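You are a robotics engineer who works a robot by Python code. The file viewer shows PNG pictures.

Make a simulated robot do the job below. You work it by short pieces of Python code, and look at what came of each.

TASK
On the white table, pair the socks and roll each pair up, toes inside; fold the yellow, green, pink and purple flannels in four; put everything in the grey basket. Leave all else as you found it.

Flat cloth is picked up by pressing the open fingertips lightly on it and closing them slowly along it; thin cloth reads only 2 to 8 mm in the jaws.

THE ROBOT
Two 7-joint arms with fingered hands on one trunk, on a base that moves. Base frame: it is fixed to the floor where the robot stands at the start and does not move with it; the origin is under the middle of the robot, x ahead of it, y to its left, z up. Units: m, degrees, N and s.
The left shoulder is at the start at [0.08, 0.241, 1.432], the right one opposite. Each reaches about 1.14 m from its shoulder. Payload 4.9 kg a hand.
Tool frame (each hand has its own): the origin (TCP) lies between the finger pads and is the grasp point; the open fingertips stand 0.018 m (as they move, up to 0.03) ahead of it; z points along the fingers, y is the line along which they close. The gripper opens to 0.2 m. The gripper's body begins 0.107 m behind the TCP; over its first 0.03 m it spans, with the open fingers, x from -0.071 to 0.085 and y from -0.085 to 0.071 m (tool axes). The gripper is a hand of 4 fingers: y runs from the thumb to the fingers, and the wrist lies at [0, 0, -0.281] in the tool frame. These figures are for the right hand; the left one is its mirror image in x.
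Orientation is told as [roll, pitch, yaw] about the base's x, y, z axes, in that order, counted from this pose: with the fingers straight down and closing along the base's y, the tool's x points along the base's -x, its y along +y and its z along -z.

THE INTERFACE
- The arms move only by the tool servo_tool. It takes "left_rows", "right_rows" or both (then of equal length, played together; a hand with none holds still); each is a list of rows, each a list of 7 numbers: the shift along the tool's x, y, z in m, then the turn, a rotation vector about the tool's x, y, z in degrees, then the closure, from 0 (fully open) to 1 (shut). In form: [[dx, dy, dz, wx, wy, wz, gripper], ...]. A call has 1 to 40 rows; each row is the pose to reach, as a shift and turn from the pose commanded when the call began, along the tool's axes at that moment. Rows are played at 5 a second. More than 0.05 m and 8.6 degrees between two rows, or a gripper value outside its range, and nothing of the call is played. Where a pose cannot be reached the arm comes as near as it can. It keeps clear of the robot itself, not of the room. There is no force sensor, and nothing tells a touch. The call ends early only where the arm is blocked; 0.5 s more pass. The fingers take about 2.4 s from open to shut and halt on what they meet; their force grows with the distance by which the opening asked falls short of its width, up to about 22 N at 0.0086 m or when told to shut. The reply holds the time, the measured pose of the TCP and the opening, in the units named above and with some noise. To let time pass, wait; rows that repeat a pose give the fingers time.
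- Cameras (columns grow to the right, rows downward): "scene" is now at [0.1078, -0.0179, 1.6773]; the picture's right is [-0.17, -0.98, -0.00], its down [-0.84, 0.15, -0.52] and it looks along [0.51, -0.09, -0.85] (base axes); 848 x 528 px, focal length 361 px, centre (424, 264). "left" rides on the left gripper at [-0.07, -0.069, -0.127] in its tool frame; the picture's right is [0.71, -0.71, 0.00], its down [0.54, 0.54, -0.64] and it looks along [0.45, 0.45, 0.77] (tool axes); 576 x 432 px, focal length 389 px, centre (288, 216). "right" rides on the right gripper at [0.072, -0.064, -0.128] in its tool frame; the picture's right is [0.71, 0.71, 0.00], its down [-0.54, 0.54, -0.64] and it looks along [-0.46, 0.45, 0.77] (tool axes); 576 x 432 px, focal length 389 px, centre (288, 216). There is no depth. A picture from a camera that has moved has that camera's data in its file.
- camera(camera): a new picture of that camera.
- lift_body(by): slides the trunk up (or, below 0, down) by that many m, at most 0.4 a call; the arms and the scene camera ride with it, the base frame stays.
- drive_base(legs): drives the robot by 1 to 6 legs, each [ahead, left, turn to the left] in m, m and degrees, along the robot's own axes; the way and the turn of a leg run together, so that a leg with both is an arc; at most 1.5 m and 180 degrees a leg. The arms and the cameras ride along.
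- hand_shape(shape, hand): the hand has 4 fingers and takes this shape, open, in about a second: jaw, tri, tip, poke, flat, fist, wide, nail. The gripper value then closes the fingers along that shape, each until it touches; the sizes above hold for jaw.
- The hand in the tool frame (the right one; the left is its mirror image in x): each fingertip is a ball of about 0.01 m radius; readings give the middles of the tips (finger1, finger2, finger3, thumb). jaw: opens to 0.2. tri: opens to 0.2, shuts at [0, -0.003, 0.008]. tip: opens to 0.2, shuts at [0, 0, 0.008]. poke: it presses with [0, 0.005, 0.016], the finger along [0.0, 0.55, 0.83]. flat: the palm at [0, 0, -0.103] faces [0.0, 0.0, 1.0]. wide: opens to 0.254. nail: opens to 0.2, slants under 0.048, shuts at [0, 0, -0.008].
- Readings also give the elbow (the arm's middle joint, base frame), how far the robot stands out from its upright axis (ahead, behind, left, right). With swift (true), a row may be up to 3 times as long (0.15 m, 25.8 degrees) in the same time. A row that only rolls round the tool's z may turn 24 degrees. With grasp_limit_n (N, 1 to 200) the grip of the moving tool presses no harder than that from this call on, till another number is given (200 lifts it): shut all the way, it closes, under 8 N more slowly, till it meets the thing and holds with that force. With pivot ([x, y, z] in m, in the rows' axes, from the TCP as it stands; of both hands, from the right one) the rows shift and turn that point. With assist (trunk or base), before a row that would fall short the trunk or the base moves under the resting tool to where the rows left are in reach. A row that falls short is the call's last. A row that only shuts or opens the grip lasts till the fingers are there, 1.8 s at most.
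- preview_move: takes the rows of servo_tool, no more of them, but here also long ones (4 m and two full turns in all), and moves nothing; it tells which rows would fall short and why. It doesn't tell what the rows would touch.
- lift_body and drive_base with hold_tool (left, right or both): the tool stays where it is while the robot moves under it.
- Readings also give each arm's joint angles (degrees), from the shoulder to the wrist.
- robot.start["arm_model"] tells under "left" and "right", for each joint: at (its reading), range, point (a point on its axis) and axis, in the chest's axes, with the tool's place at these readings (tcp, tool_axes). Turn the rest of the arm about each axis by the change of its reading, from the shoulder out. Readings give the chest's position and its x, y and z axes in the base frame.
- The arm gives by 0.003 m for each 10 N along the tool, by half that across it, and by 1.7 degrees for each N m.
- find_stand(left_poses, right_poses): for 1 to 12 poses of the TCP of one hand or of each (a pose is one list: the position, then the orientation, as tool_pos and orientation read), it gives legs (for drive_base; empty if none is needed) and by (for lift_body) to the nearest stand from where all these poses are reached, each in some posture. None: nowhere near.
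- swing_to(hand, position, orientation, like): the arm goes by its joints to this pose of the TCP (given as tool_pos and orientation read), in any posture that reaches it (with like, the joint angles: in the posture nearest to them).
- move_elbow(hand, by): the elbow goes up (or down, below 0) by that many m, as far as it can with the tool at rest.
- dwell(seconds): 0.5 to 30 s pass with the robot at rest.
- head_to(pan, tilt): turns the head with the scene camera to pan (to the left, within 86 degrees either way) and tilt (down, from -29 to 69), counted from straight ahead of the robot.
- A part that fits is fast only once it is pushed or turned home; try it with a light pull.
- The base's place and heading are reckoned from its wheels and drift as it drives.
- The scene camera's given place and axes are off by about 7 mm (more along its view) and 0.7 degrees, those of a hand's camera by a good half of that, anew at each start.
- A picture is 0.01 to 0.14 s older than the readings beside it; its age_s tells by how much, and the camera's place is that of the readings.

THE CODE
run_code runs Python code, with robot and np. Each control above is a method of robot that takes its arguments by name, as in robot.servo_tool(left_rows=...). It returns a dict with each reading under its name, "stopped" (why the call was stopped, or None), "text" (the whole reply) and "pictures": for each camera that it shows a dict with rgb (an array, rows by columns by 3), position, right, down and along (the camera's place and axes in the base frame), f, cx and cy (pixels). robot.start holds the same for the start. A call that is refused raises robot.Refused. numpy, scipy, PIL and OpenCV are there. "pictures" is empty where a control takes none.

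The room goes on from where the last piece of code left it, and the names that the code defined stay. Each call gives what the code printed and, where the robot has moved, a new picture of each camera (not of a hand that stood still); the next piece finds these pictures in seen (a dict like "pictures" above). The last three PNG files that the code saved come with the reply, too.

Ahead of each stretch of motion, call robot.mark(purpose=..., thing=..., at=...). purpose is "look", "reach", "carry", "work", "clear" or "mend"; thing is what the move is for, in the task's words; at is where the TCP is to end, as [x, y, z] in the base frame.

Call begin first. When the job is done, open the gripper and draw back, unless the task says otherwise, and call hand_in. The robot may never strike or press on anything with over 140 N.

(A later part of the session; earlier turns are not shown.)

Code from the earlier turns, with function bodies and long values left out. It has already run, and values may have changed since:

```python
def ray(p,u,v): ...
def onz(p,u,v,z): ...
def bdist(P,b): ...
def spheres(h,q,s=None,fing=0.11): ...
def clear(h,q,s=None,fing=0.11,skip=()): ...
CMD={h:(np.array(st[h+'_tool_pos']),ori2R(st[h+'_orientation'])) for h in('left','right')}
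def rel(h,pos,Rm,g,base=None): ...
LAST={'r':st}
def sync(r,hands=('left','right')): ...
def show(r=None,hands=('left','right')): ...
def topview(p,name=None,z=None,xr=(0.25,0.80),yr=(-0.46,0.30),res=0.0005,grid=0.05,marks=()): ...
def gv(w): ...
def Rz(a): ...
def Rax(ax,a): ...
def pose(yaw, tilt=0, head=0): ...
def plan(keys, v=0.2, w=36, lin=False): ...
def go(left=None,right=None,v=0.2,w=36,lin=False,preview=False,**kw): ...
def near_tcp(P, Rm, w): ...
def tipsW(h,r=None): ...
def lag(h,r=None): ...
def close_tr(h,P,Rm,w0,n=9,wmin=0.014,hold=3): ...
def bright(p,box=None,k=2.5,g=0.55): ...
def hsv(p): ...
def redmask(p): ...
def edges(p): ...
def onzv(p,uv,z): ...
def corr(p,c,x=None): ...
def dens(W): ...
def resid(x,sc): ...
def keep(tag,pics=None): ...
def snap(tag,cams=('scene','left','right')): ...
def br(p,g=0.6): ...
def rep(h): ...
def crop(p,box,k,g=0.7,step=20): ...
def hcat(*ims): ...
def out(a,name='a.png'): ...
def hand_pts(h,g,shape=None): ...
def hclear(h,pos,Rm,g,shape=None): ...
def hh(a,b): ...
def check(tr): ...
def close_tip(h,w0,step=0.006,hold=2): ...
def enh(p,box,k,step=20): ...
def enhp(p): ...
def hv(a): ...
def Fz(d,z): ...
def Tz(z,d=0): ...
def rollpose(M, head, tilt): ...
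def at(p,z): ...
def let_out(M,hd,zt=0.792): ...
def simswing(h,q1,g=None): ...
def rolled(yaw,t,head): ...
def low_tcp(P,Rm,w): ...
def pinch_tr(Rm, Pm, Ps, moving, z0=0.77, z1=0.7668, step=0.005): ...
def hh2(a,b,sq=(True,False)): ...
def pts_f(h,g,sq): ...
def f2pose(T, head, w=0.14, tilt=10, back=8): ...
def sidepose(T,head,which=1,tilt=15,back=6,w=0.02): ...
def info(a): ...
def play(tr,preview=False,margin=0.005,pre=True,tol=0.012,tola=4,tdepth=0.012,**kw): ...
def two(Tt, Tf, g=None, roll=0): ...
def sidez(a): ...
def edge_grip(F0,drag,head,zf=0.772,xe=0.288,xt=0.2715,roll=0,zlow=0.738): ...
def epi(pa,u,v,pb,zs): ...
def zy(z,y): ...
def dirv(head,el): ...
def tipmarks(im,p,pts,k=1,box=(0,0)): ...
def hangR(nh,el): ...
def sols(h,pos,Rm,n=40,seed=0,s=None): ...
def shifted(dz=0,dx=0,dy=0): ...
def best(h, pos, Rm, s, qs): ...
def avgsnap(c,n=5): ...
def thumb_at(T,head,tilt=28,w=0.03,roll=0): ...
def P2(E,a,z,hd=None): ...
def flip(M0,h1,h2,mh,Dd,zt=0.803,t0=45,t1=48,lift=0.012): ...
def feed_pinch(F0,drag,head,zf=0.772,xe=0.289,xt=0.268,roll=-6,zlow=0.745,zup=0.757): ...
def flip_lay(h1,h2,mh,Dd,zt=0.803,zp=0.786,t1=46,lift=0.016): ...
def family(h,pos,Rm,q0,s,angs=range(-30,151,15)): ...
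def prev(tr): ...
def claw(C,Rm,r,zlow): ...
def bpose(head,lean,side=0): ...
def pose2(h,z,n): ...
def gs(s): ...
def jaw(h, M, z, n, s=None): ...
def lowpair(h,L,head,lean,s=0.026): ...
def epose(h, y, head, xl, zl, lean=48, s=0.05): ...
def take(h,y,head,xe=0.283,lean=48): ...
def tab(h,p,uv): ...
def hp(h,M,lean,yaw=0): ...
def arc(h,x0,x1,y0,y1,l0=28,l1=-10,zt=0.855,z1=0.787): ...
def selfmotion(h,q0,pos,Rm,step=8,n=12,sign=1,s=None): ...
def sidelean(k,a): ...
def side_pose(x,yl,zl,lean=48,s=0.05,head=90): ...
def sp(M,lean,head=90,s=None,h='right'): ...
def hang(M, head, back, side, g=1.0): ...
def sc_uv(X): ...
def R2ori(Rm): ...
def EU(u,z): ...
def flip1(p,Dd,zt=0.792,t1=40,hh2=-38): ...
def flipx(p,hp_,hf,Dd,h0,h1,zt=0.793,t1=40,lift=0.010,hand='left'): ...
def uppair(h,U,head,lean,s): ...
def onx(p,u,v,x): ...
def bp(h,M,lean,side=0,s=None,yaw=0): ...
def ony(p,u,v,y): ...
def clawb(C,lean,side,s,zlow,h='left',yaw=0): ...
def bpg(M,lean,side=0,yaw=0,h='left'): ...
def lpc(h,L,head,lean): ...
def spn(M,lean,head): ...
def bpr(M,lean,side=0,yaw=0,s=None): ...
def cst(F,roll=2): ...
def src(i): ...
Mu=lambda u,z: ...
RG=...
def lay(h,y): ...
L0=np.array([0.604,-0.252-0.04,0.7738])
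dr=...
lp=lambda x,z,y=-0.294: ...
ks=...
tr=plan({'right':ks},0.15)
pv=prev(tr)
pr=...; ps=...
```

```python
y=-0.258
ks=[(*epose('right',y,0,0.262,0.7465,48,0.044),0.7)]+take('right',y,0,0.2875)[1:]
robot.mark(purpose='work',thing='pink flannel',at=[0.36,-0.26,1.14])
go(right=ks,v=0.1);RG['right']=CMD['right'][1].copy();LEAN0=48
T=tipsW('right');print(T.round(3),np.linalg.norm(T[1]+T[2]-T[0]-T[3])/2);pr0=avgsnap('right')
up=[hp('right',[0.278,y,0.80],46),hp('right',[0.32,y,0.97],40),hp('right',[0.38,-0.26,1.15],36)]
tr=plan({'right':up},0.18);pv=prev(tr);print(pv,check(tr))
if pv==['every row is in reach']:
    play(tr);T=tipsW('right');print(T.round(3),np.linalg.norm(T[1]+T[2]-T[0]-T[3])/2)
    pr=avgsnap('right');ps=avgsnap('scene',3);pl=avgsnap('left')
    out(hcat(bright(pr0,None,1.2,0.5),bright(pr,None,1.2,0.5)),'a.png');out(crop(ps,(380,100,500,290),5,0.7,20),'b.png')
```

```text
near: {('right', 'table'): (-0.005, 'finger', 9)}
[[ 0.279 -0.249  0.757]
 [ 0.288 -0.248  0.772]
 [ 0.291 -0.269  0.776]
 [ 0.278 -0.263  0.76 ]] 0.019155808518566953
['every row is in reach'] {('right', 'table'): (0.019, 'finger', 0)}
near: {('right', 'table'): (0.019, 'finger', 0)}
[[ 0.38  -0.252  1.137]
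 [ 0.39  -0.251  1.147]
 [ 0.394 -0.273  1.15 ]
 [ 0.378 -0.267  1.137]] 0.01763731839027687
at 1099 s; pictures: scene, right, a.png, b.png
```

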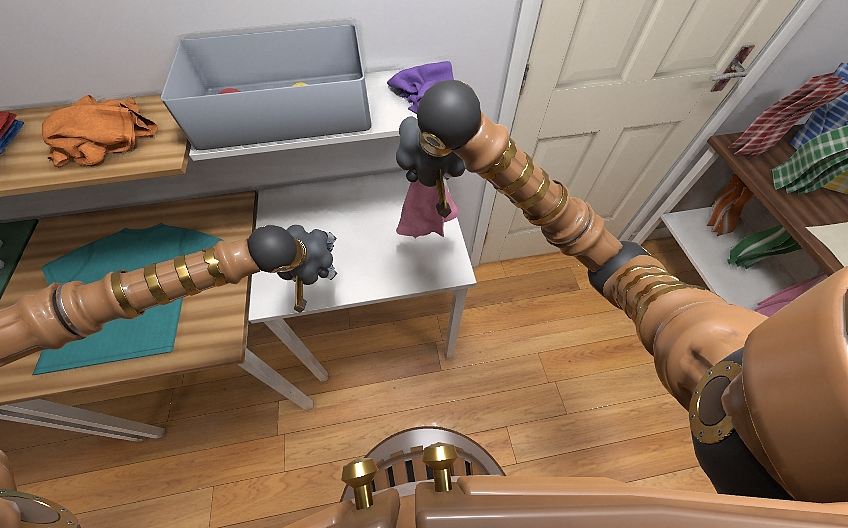

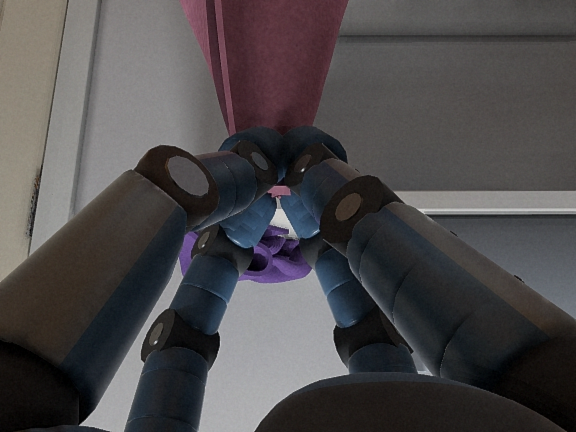

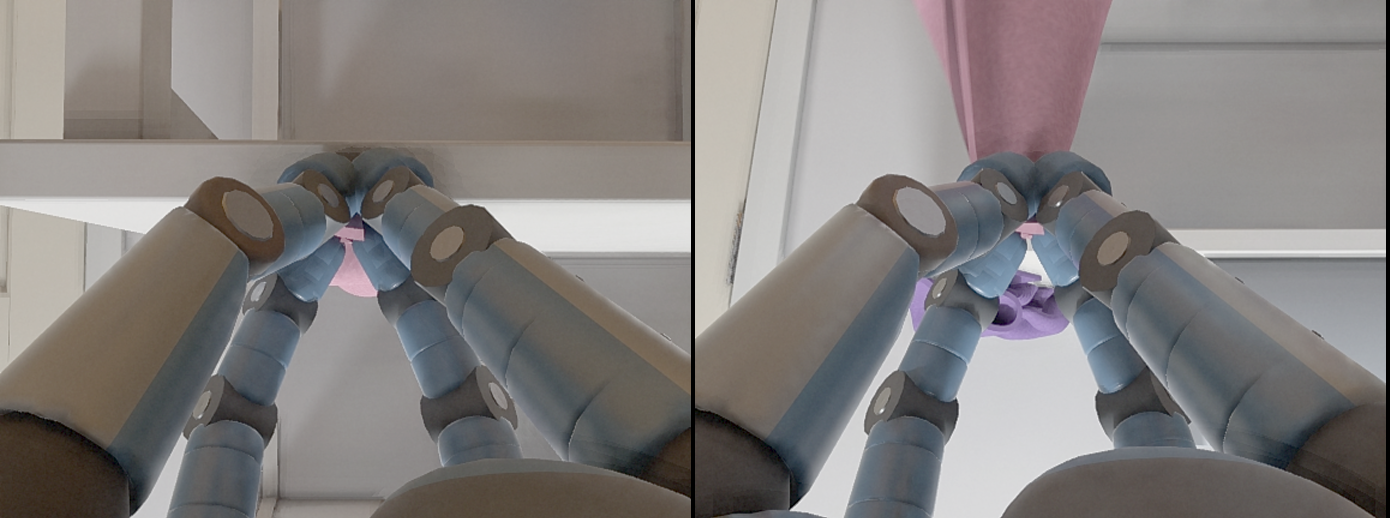

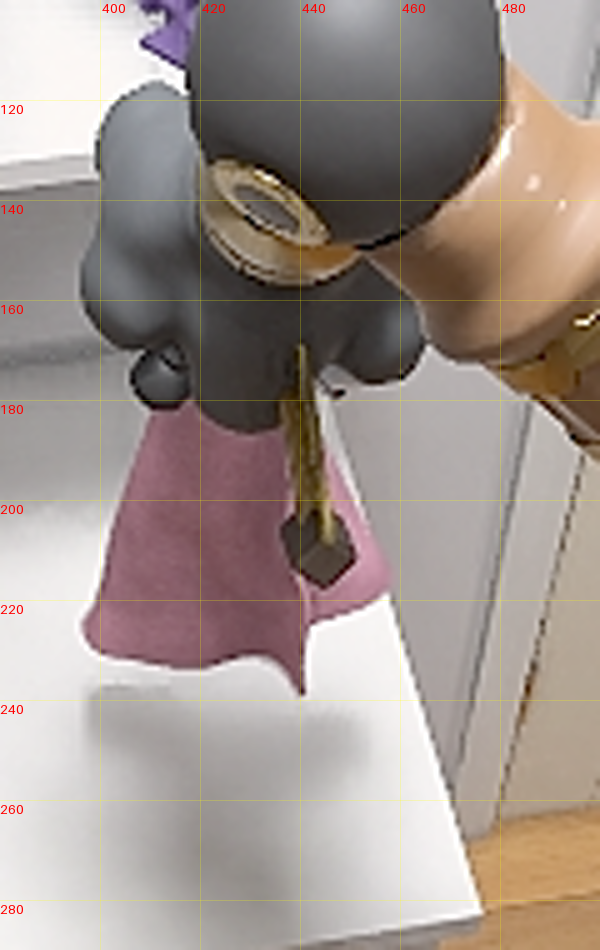

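```python
ps=avgsnap('scene',6);M=tipsW('right').mean(0)
def onsph(p,u,v,C,r):
    o,d=ray(p,u,v);d=d/np.linalg.norm(d);b=d@(o-C);q=b*b-((o-C)@(o-C)-r*r)
    return o+d*(-b+np.sqrt(max(q,0)))
for uv,r_ in[((440,239),0.245),((457,218),0.245),((397,226),0.30),((420,233),0.27)]: print(uv,(onsph(ps,*uv,M,r_)-M).round(3))
pl=avgsnap('left');pr=avgsnap('right')
out(hcat(crop(ps,(385,170,470,260),8,0.7,10),bright(pl,(0,0,288,432),1.6,0.6)),'b.png')
```

```text
(440, 239) [-0.021 -0.035 -0.242]
(457, 218) [ 0.028 -0.09  -0.226]
(397, 226) [ 0.073  0.07  -0.283]
(420, 233) [ 0.027  0.011 -0.268]
at 1102 s; pictures: b.png
```

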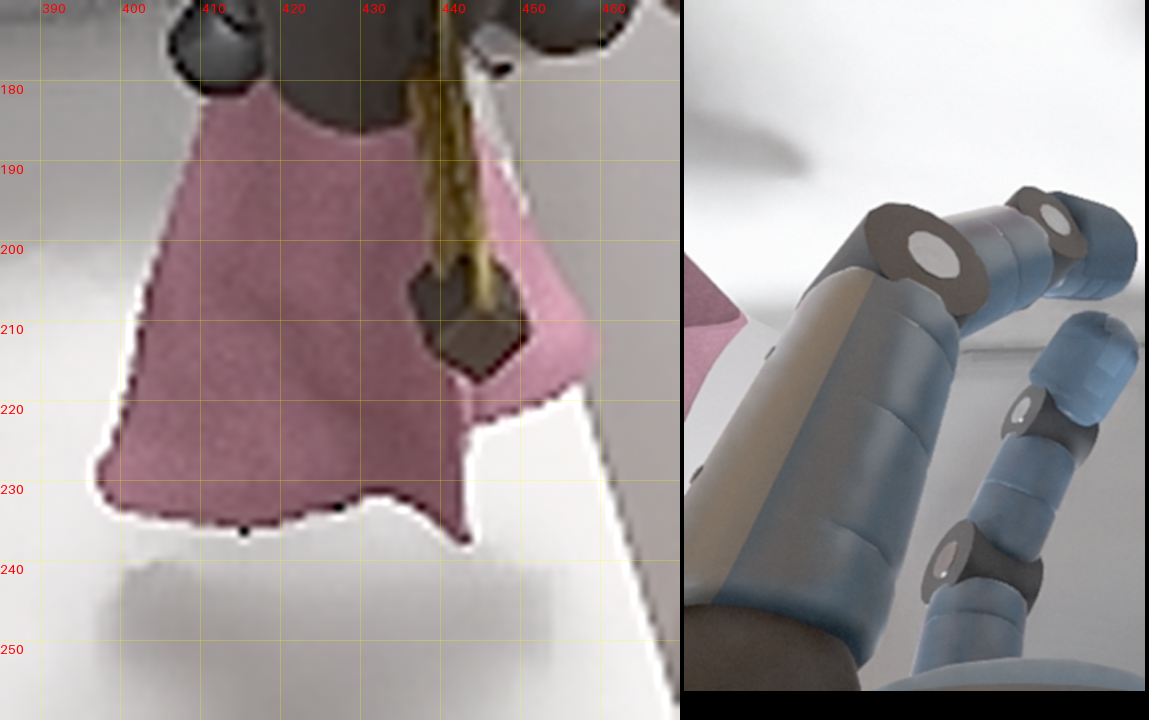

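```python
R0_=[hp('right',[0.44,-0.32,1.15],32,30),(*hp('right',[0.485,-0.365,1.145],28,58),1.4)]
L0_=[lowpair('left',[0.31,0.16,0.93],-12,30,0.03),lowpair('left',[0.27,0.28,0.95],-15,30,0.03)]
R1_=[hp('right',[0.470,-0.325,1.085],28,58),hp('right',[0.425,-0.225,0.99],30,52),hp('right',[0.375,-0.115,0.89],34,30),hp('right',[0.335,-0.025,0.815],40,2),hp('right',[0.305,0.035,0.792],44,-18)]
tr=plan({'right':R0_+R1_},0.13);pv=prev(tr);print(pv,check(tr))
if pv==['every row is in reach']:
    go(right=R0_,left=L0_,v=0.12)
    ps=avgsnap('scene',3);c0=crop(ps,(410,120,540,270),5,0.7,20)
    go(right=R1_,v=0.12)
    pr=avgsnap('right');ps=avgsnap('scene');pl=avgsnap('left')
    topview(ps,'b.png',z=0.767,xr=(0.2,0.62),yr=(-0.36,0.16),res=0.0005);out(c0,'a.png')
```

```text
['right hand would fall short: row 34, 35, 36 (row 34: the arm ... (row 34: the arm would meet the other arm; short by 0.012 m and 3.0 degrees; another posture of the arm reache'] {('right', 'shelf'): (0.011, 'finger', 14), ('right', 'table'): (0.01, 'finger', 35), ('both', 'hands'): (-0.032, '', 31)}
at 1102 s; pictures: scene
```

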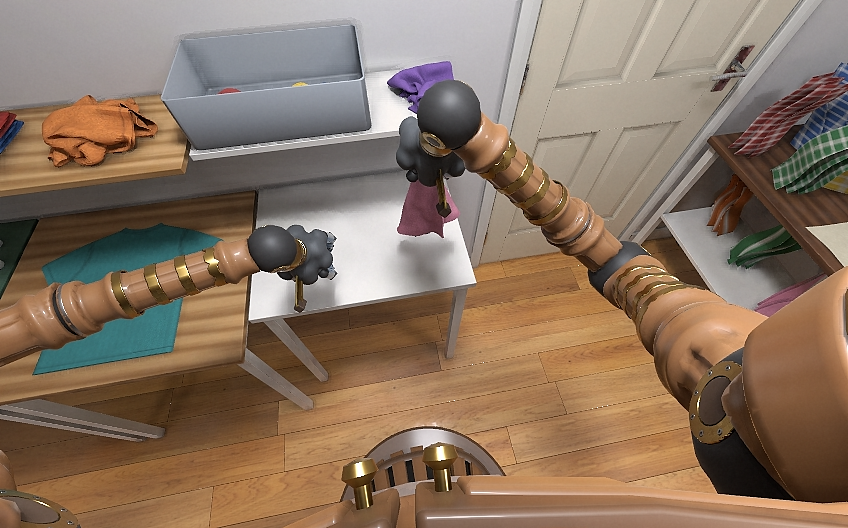

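```python
R0_=[hp('right',[0.44,-0.32,1.15],32,30),(*hp('right',[0.478,-0.365,1.145],28,58),1.4)]
R1_[0]=hp('right',[0.462,-0.325,1.085],28,58)
go(right=R0_,left=L0_,v=0.12)
ps=avgsnap('scene',3);c0=crop(ps,(410,120,540,270),5,0.7,20);out(c0,'a.png')
tr=plan({'right':R1_},0.12);pv=prev(tr);print(pv,check(tr))
if pv==['every row is in reach']:
    play(tr)
    pr=avgsnap('right');ps=avgsnap('scene');pl=avgsnap('left')
    topview(ps,'b.png',z=0.767,xr=(0.2,0.62),yr=(-0.36,0.16),res=0.0005)
```

```text
['every row is in reach'] {('right', 'shelf'): (0.018, 'finger', 3), ('right', 'table'): (0.01, 'finger', 25)}
near: {('right', 'shelf'): (0.018, 'finger', 3), ('right', 'table'): (0.01, 'finger', 25)}
at 1113 s; pictures: scene, right, left, a.png, b.png
```

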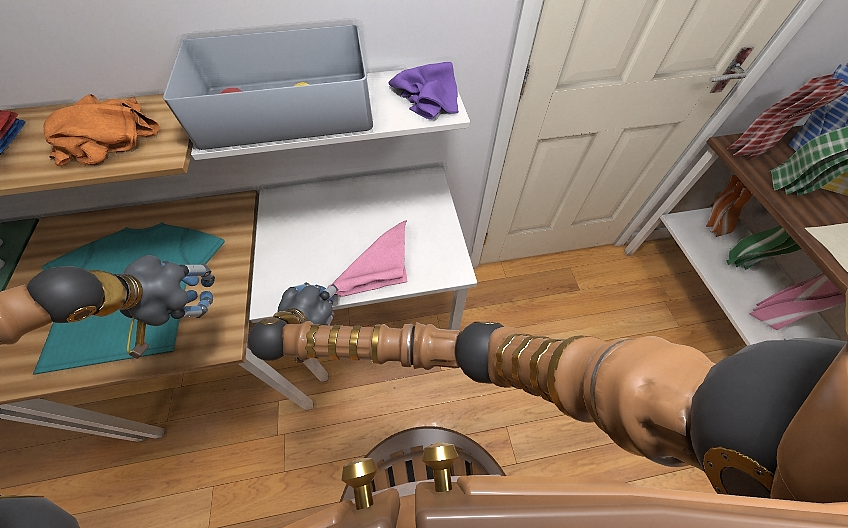

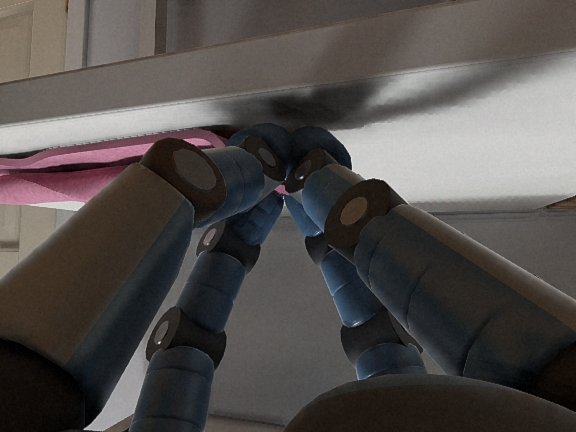

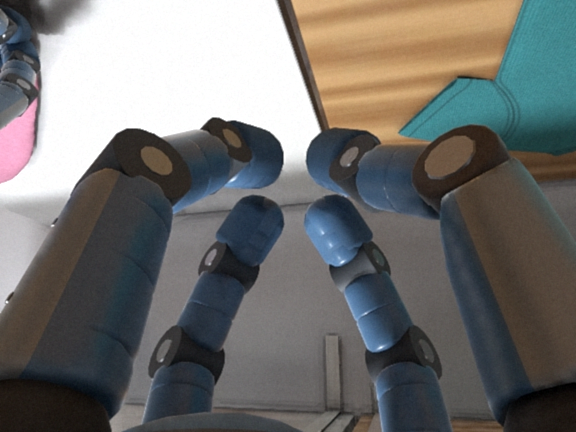

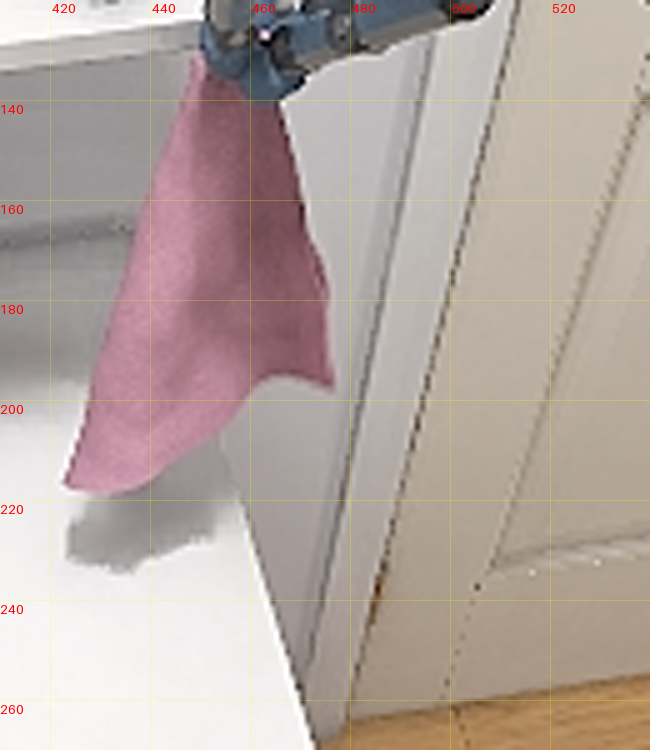

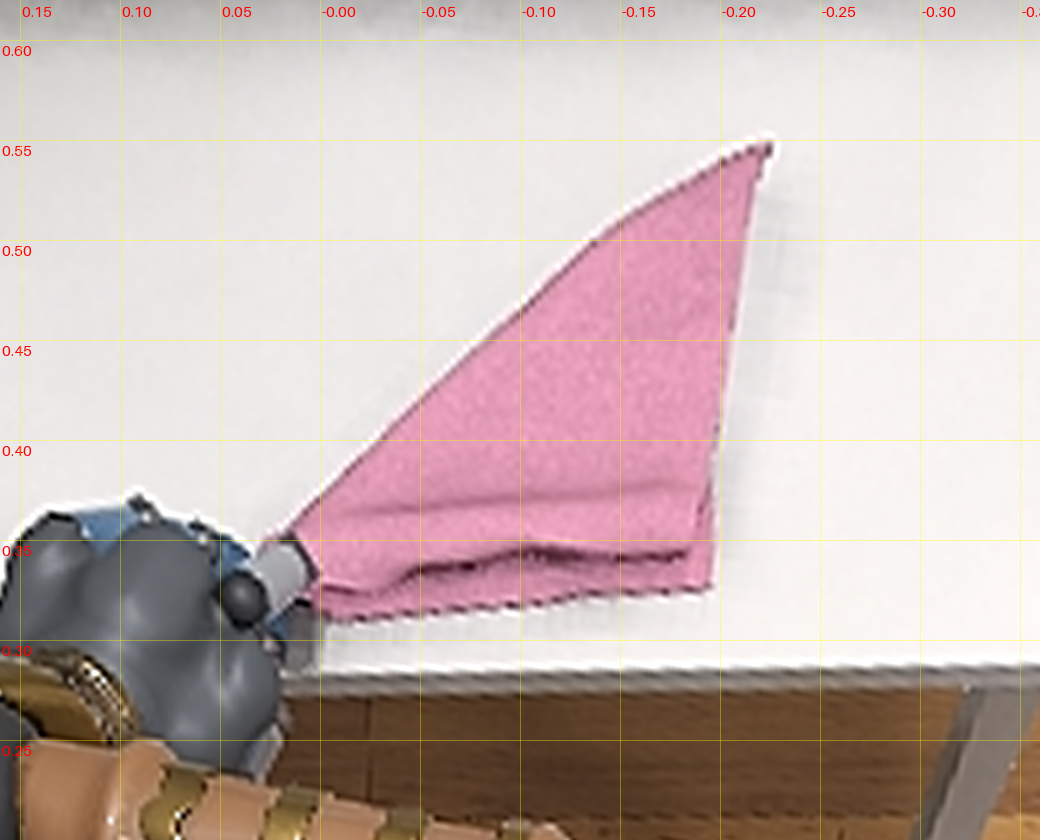

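```python
k=hp('right',[0.267,0.040,0.770],48,-15)
R_=[hp('right',[0.280,0.040,0.786],46,-16),(*k,0.6),(k[0]+[-0.001,0,-0.003],k[1],gs(0.05),0.9),(k[0]+[-0.045,0.005,0.0],k[1],gs(0.05),0.6),lowpair('right',[0.235,-0.07,0.81],5,46,0.05),lowpair('right',[0.275,-0.16,0.805],8,45,0.05)]
tr=plan({'right':R_},0.15);pv=prev(tr);print(pv,check(tr))
if pv==['every row is in reach']:
    play(tr)
    pr=avgsnap('right');ps=avgsnap('scene');pl=avgsnap('left')
    topview(ps,'b.png',z=0.767,xr=(0.2,0.58),yr=(-0.30,0.12),res=0.0004,grid=0.02);out(crop(pr,(60,40,520,300),2.5,0.55,40),'a.png')
```

```text
['every row is in reach'] {('right', 'table'): (0.0, 'finger', 3)}
near: {('right', 'table'): (0.0, 'finger', 3)}
at 1119 s; pictures: scene, right, b.png, a.png
```

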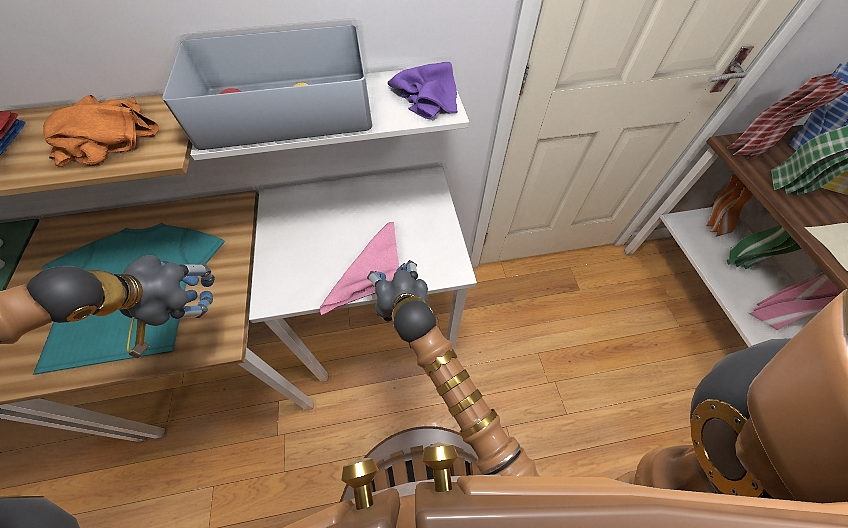

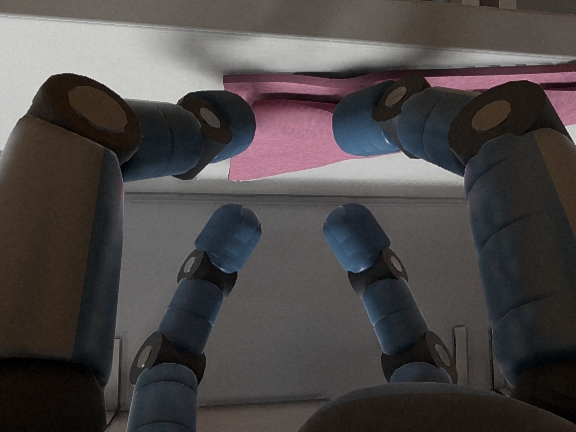

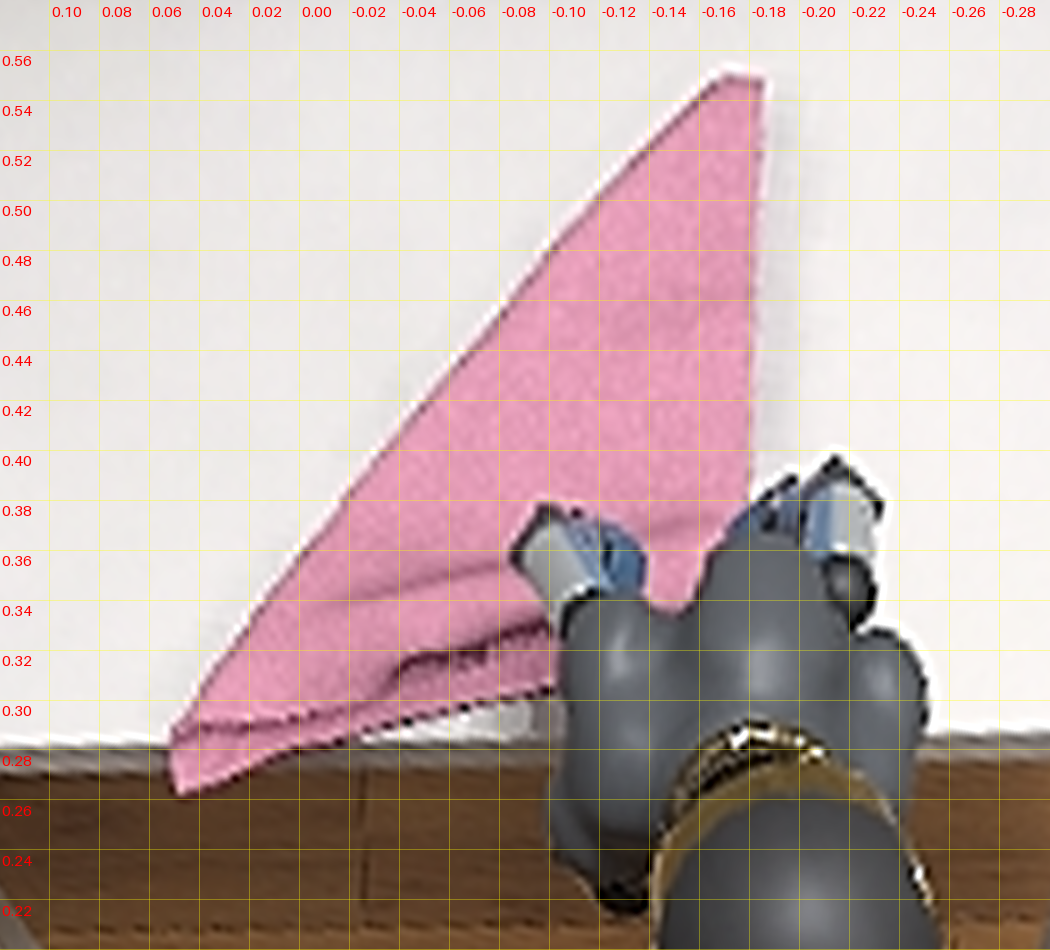

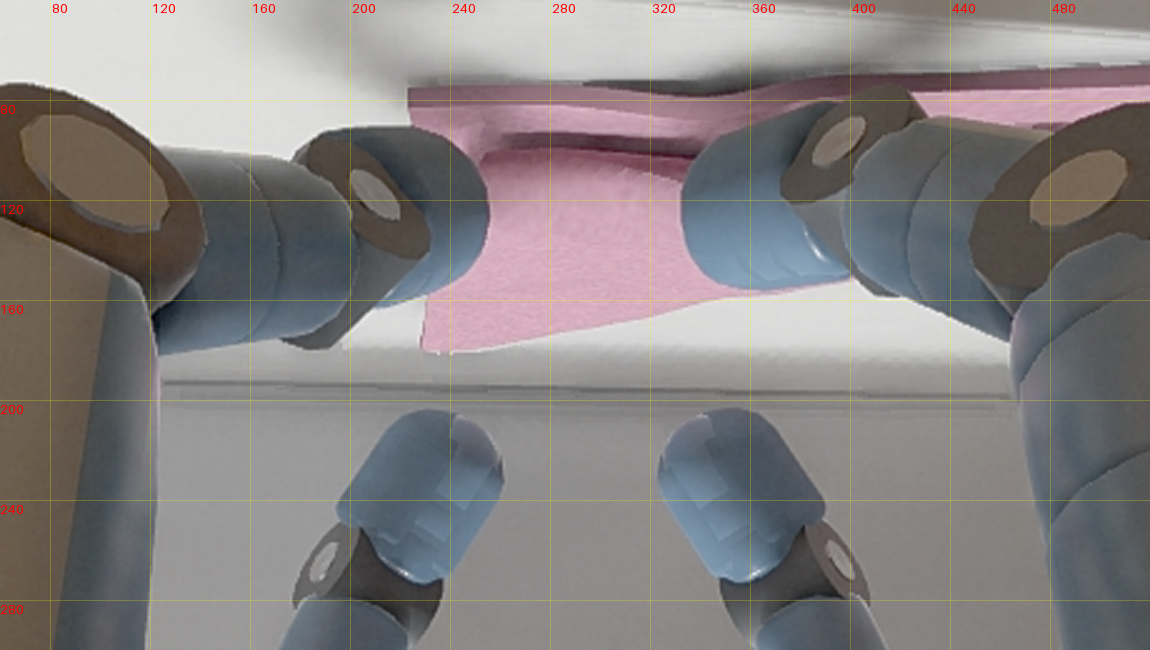

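```python
D_=onz(pr,223,77,0.765);print(D_.round(3),onz(pr,290,100,0.772).round(3),LAST['r']['right_joint angles'],LAST['r']['right_elbow'])
yc=D_[1]+0.036
lp=lambda x,z,dy=0: lowpair('right',[x,yc+dy,z],8,45,0.05)
R_=[(*lp(D_[0]-0.004,0.781),0.5),(*lp(D_[0]+0.060,0.7795,0.006),0.9),(*lp(D_[0]+0.036,0.781,0.002),0.4),(*lp(D_[0]+0.033,0.7742,0.002),0.4),(*lp(0.292,0.7742,-0.006),1.1),(*lp(0.287,0.793,-0.006),0.4),lowpair('right',[0.235,yc-0.018,0.785],12,46,0.05),epose('right',yc-0.022,12,0.222,0.738)]
L_=[lowpair('left',[0.25,0.22,0.91],-15,34,0.035),lowpair('left',[0.23,0.16,0.86],-15,38,0.04),lowpair('left',[0.22,0.13,0.83],-15,40,0.045),lowpair('left',[0.215,0.11,0.81],-15,42,0.05),lowpair('left',[0.21,0.075,0.77],-15,45,0.05),lowpair('left',[0.21,0.065,0.76],-15,46,0.05),lowpair('left',[0.215,0.055,0.75],-15,47,0.05),epose('left',0.048,-15,0.222,0.742)]
robot.mark(purpose='work',thing='pink flannel',at=[0.29,float(yc),0.785])
tr=plan({'right':R_,'left':L_},0.15);pv=prev(tr);print(pv,check(tr))
if pv==['every row is in reach']:
    play(tr)
    pr=avgsnap('right');ps=avgsnap('scene');pl=avgsnap('left')
    topview(ps,'b.png',z=0.767,xr=(0.2,0.58),yr=(-0.30,0.12),res=0.0004,grid=0.02)
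    out(hcat(crop(pl,(100,60,480,340),2,0.55,40),crop(pr,(100,60,480,340),2,0.55,40)),'a.png')
```

```text
[ 0.318 -0.189  0.765] [ 0.325 -0.154  0.772] [10.5, -16.0, -35.7, 113.5, -21.6, -56.3, -27.7] [-0.293, -0.351, 0.993]
['every row is in reach'] {('right', 'table'): (0.001, 'finger', 11), ('left', 'table'): (0.018, 'finger', 23)}
near: {('right', 'table'): (0.001, 'finger', 11), ('left', 'table'): (0.018, 'finger', 23)}
at 1125 s; pictures: scene, right, left, b.png, a.png
```

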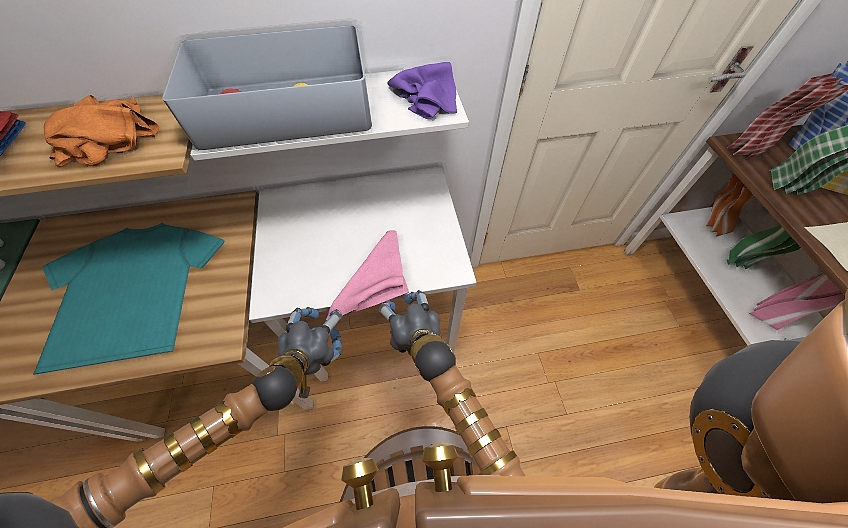

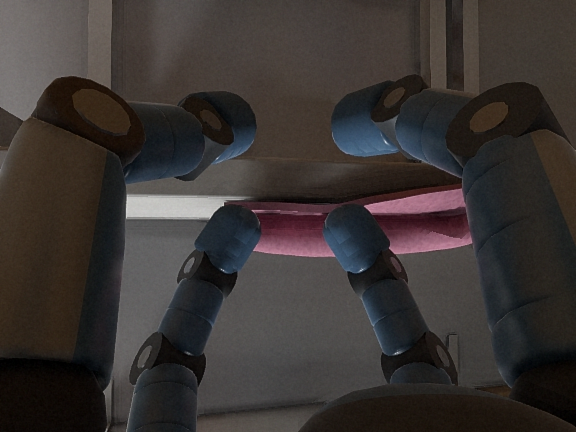

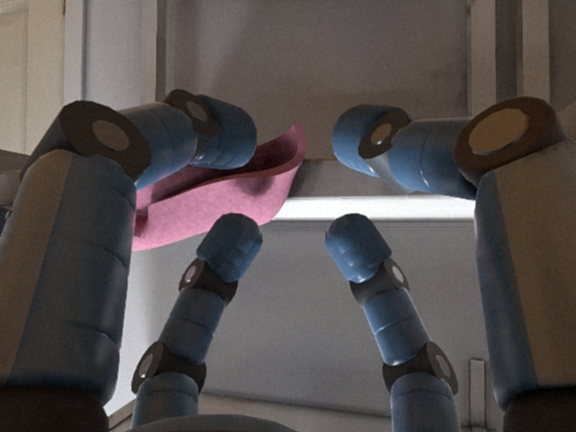

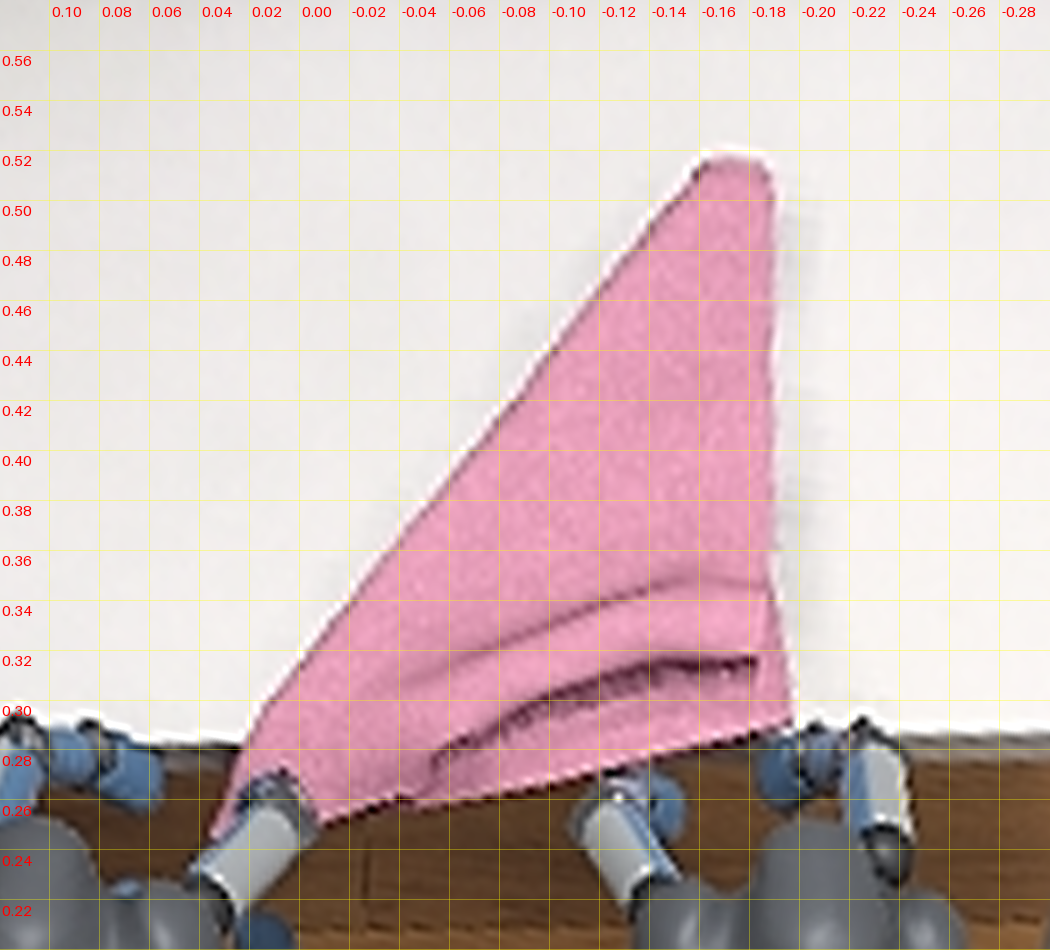

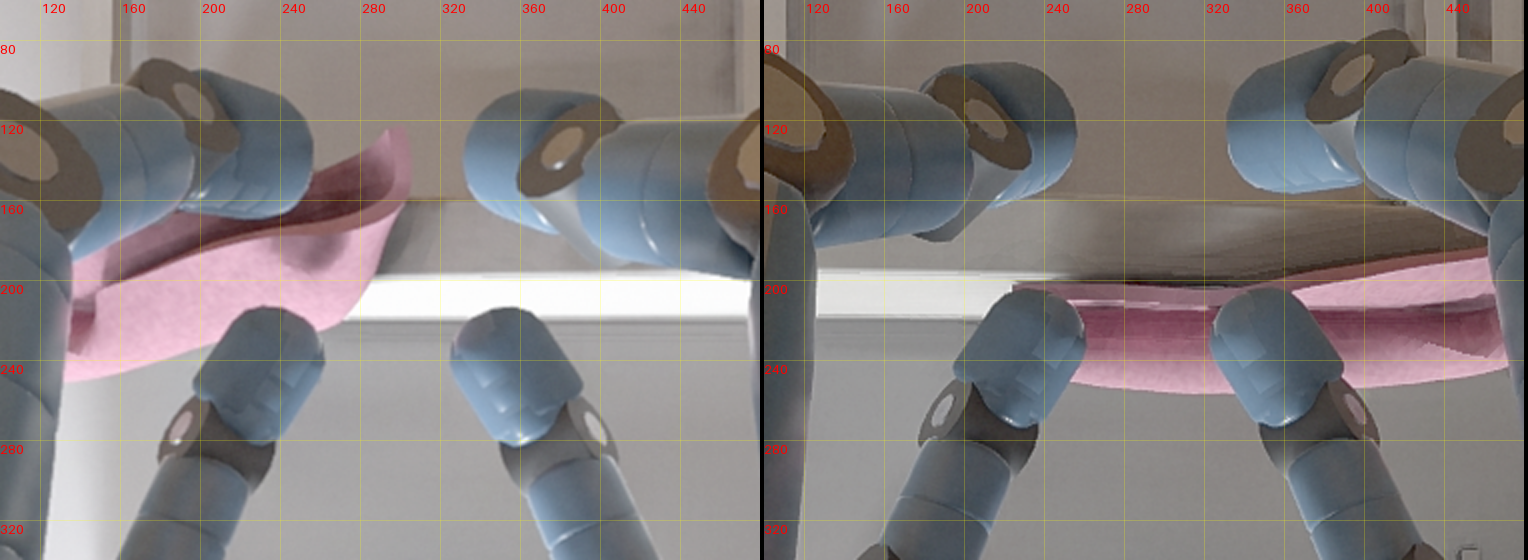

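```python
ur=lambda x,z: uppair('right',[x,-0.158,z],3,44,0.05)
ul=lambda x,z: uppair('left',[x,-0.002,z],-8,44,0.066)
R_=[(*ur(0.285,0.796),0.7),(*ur(0.305,0.792),0.4),(*ur(0.305,0.7742),0.5),(*ur(0.288,0.7742),0.7),(*ur(0.290,0.797),0.4),(*ur(0.305,0.795),0.3),(*ur(0.305,0.776),0.4),(*ur(0.288,0.776),0.6),(*epose('right',-0.176,10,0.252,0.742,48,0.055),0.6)]
L_=[ul(0.275,0.805),ul(0.297,0.798),ul(0.299,0.779),ul(0.312,0.779),ul(0.319,0.779),ul(0.323,0.779),ul(0.326,0.779),ul(0.326,0.779),ul(0.322,0.796)]
tr=plan({'right':R_,'left':L_},0.15);pv=prev(tr);print(pv,check(tr))
if pv==['every row is in reach']:
    play(tr)
    pr=avgsnap('right');ps=avgsnap('scene');pl=avgsnap('left')
    topview(ps,'b.png',z=0.767,xr=(0.2,0.58),yr=(-0.30,0.12),res=0.0004,grid=0.02)
    out(hcat(crop(pl,(100,60,480,340),2,0.55,40),crop(pr,(100,60,480,340),2,0.55,40)),'a.png')
```

```text
['every row is in reach'] {('right', 'table'): (0.001, 'finger', 8), ('left', 'table'): (-0.04, 'finger', 18)}
near: {('right', 'table'): (0.001, 'finger', 8), ('left', 'table'): (-0.04, 'finger', 18)}
Traceback (most recent call last):
  File "code400", line 8, in <module>
    play(tr)
    ~~~~^^^^
  File "code123", line 14, in play
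    if (k=='table' and d<-tdepth) or (k!='table' and d<margin): raise RuntimeError('too near, not played')
                                                                ^^^^^^^^^^^^^^^^^^^^^^^^^^^^^^^^^^^^^^^^^^
RuntimeError: too near, not played
at 1125 s; pictures: scene
```

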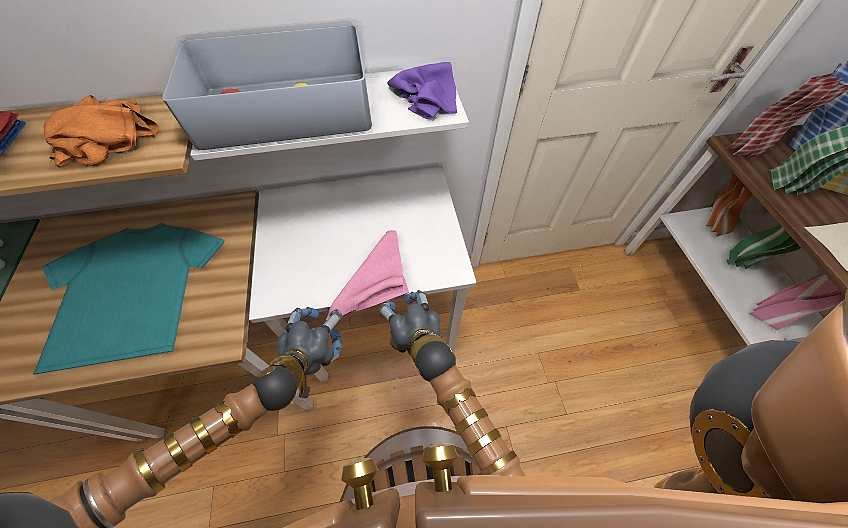

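```python
ul=lambda x,z: uppair('left',[x+0.002,0.012,z],-6,36,0.08)
L_=[ul(0.275,0.805),ul(0.297,0.798),ul(0.299,0.779),ul(0.312,0.779),ul(0.319,0.779),ul(0.323,0.779),ul(0.325,0.779),ul(0.325,0.779),ul(0.322,0.796)]
tr=plan({'right':R_,'left':L_},0.15);pv=prev(tr);print(pv,check(tr))
if pv==['every row is in reach']:
    play(tr)
    pr=avgsnap('right');ps=avgsnap('scene');pl=avgsnap('left')
    topview(ps,'b.png',z=0.767,xr=(0.2,0.58),yr=(-0.30,0.12),res=0.0004,grid=0.02)
    out(hcat(crop(pl,(100,60,480,340),2,0.55,40),crop(pr,(100,60,480,340),2,0.55,40)),'a.png')
```

```text
['every row is in reach'] {('right', 'table'): (0.001, 'finger', 8), ('left', 'table'): (0.006, 'finger', 8)}
near: {('right', 'table'): (0.001, 'finger', 8), ('left', 'table'): (0.006, 'finger', 8)}
at 1130 s; pictures: scene, right, left, b.png, a.png
```

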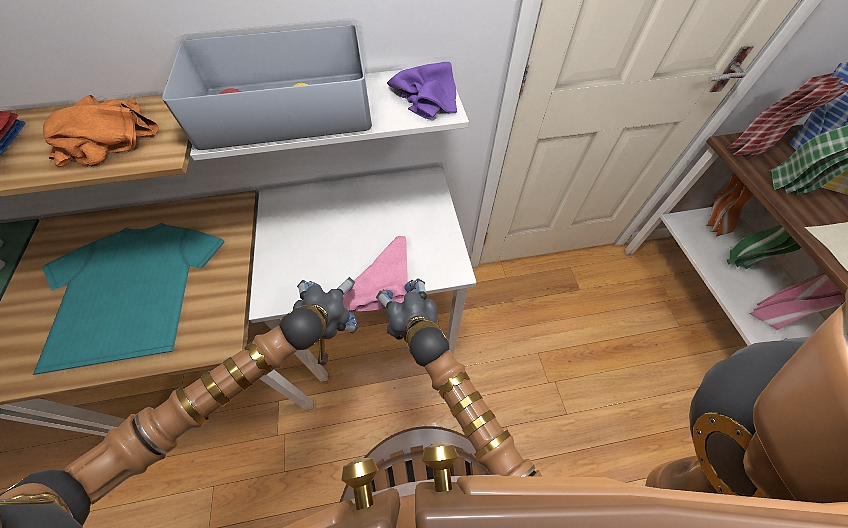

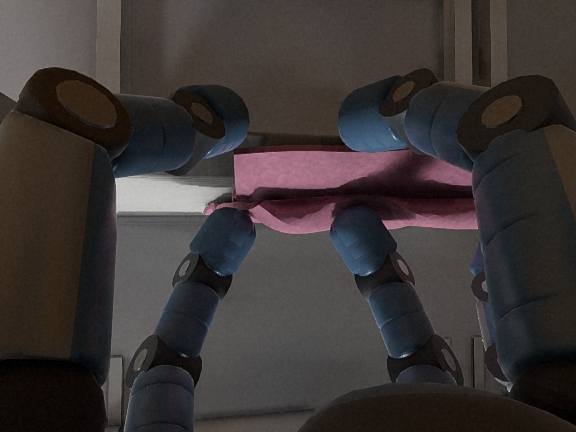

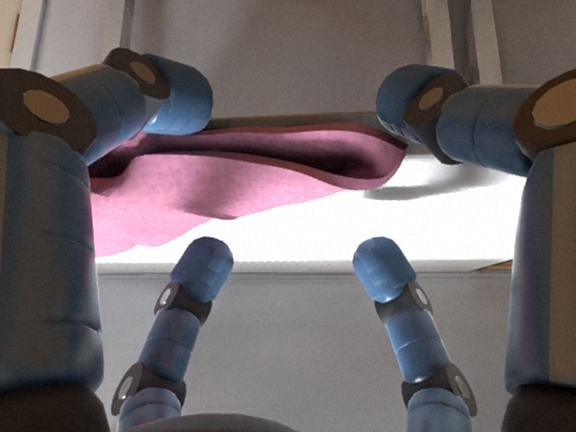

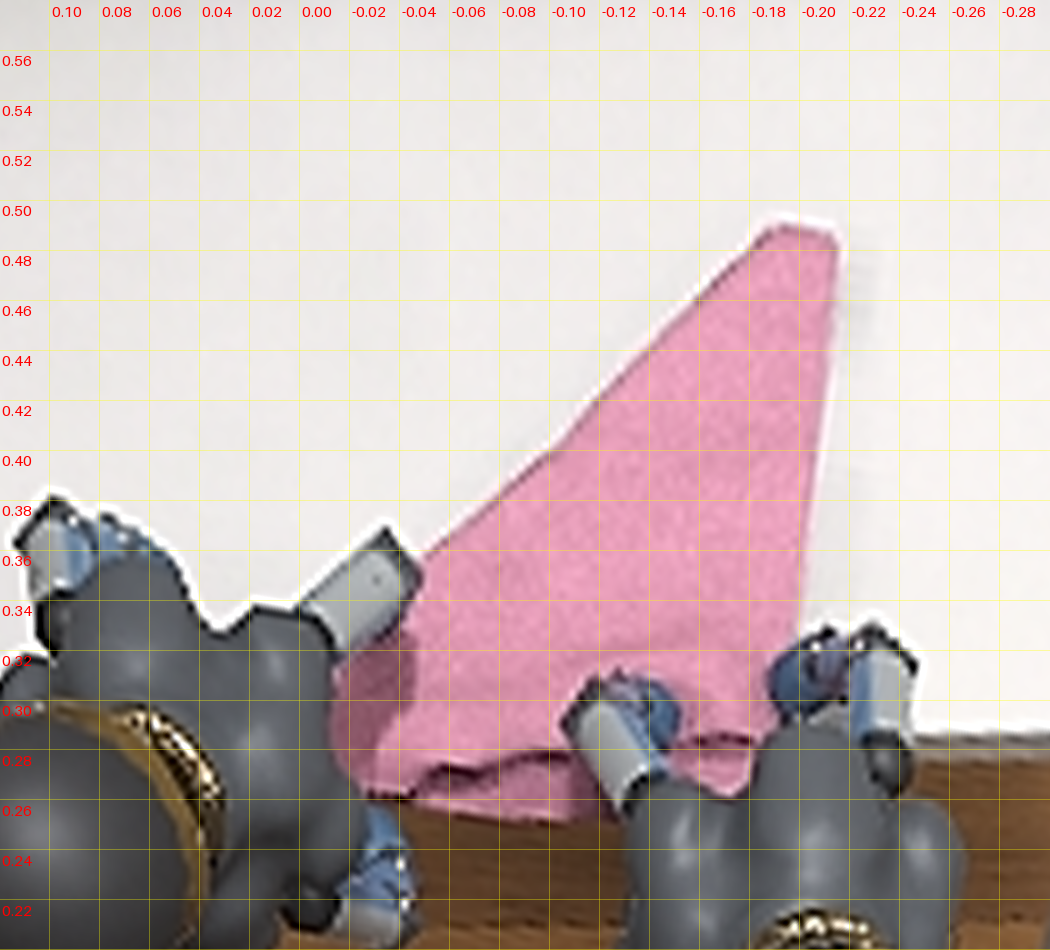

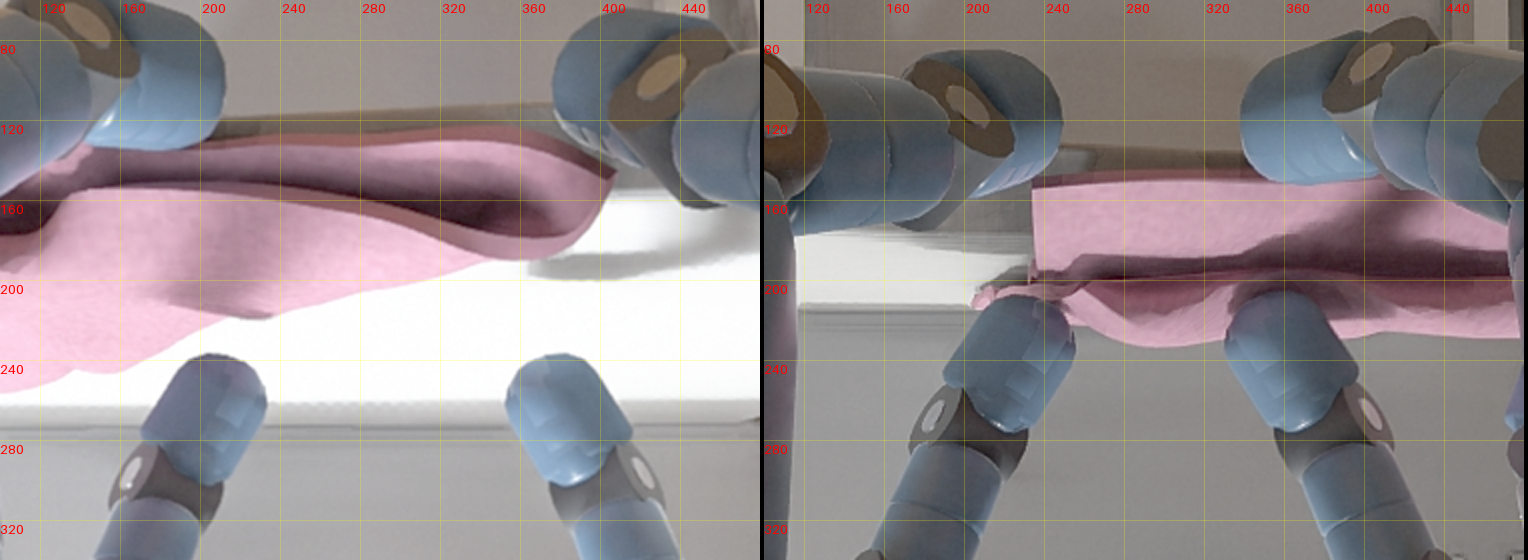

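```python
A_=onx(pl,408,146,0.263);D_=onx(pr,234,151,0.262);print(A_.round(3),D_.round(3),onx(pl,350,124,0.263).round(3),onx(pr,340,146,0.262).round(3))
yl=A_[1]-0.013;yr=D_[1]+0.017
def scoop(h,y,hd,xl,z0=0.736):
    return [(*epose(h,y,hd,xl-0.012,z0,48,0.060),0.7),(*epose(h,y,hd,xl-0.001,z0+0.002,50,0.058),0.4),(*epose(h,y,hd,xl,0.762,50,0.05),0.6),(*epose(h,y,hd,xl,0.767,48,0.028),0.6),(*epose(h,y,hd,xl+0.001,0.768,48,0.023)[:2],1.0,0.5),(None,None,1.0,0.3)]
R_=scoop('right',yr,10,0.266);L_=scoop('left',yl,-20,0.264)
tr=plan({'right':R_,'left':L_},0.12);pv=prev(tr);print(pv,check(tr))
if pv==['every row is in reach']:
    play(tr)
    RG={h:CMD[h][1].copy() for h in('left','right')};LEAN0=48
    for h in('left','right'): T=tipsW(h);print(T.round(3),np.linalg.norm(T[1]+T[2]-T[0]-T[3])/2)
    pr=avgsnap('right');ps=avgsnap('scene');pl=avgsnap('left')
    topview(ps,'b.png',z=0.767,xr=(0.2,0.52),yr=(-0.30,0.12),res=0.0004,grid=0.02)
    out(hcat(crop(pl,(140,100,440,300),2.6,0.55,40),crop(pr,(140,100,440,300),2.6,0.55,40)),'a.png')
```

```text
[0.263 0.058 0.767] [ 0.262 -0.199  0.75 ] [0.263 0.038 0.758] [ 0.262 -0.155  0.747]
['every row is in reach'] {('right', 'table'): (0.002, 'finger', 12), ('left', 'table'): (0.0, 'finger', 5)}
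near: {('right', 'table'): (0.002, 'finger', 12), ('left', 'table'): (0.0, 'finger', 5)}
[[0.264 0.034 0.769]
 [0.276 0.033 0.783]
 [0.275 0.047 0.78 ]
 [0.271 0.051 0.769]] 0.015147689592805854
[[ 0.266 -0.174  0.774]
 [ 0.275 -0.171  0.785]
 [ 0.277 -0.185  0.784]
 [ 0.27  -0.192  0.77 ]] 0.01585007886415717
at 1135 s; pictures: scene, right, left, b.png, a.png
```

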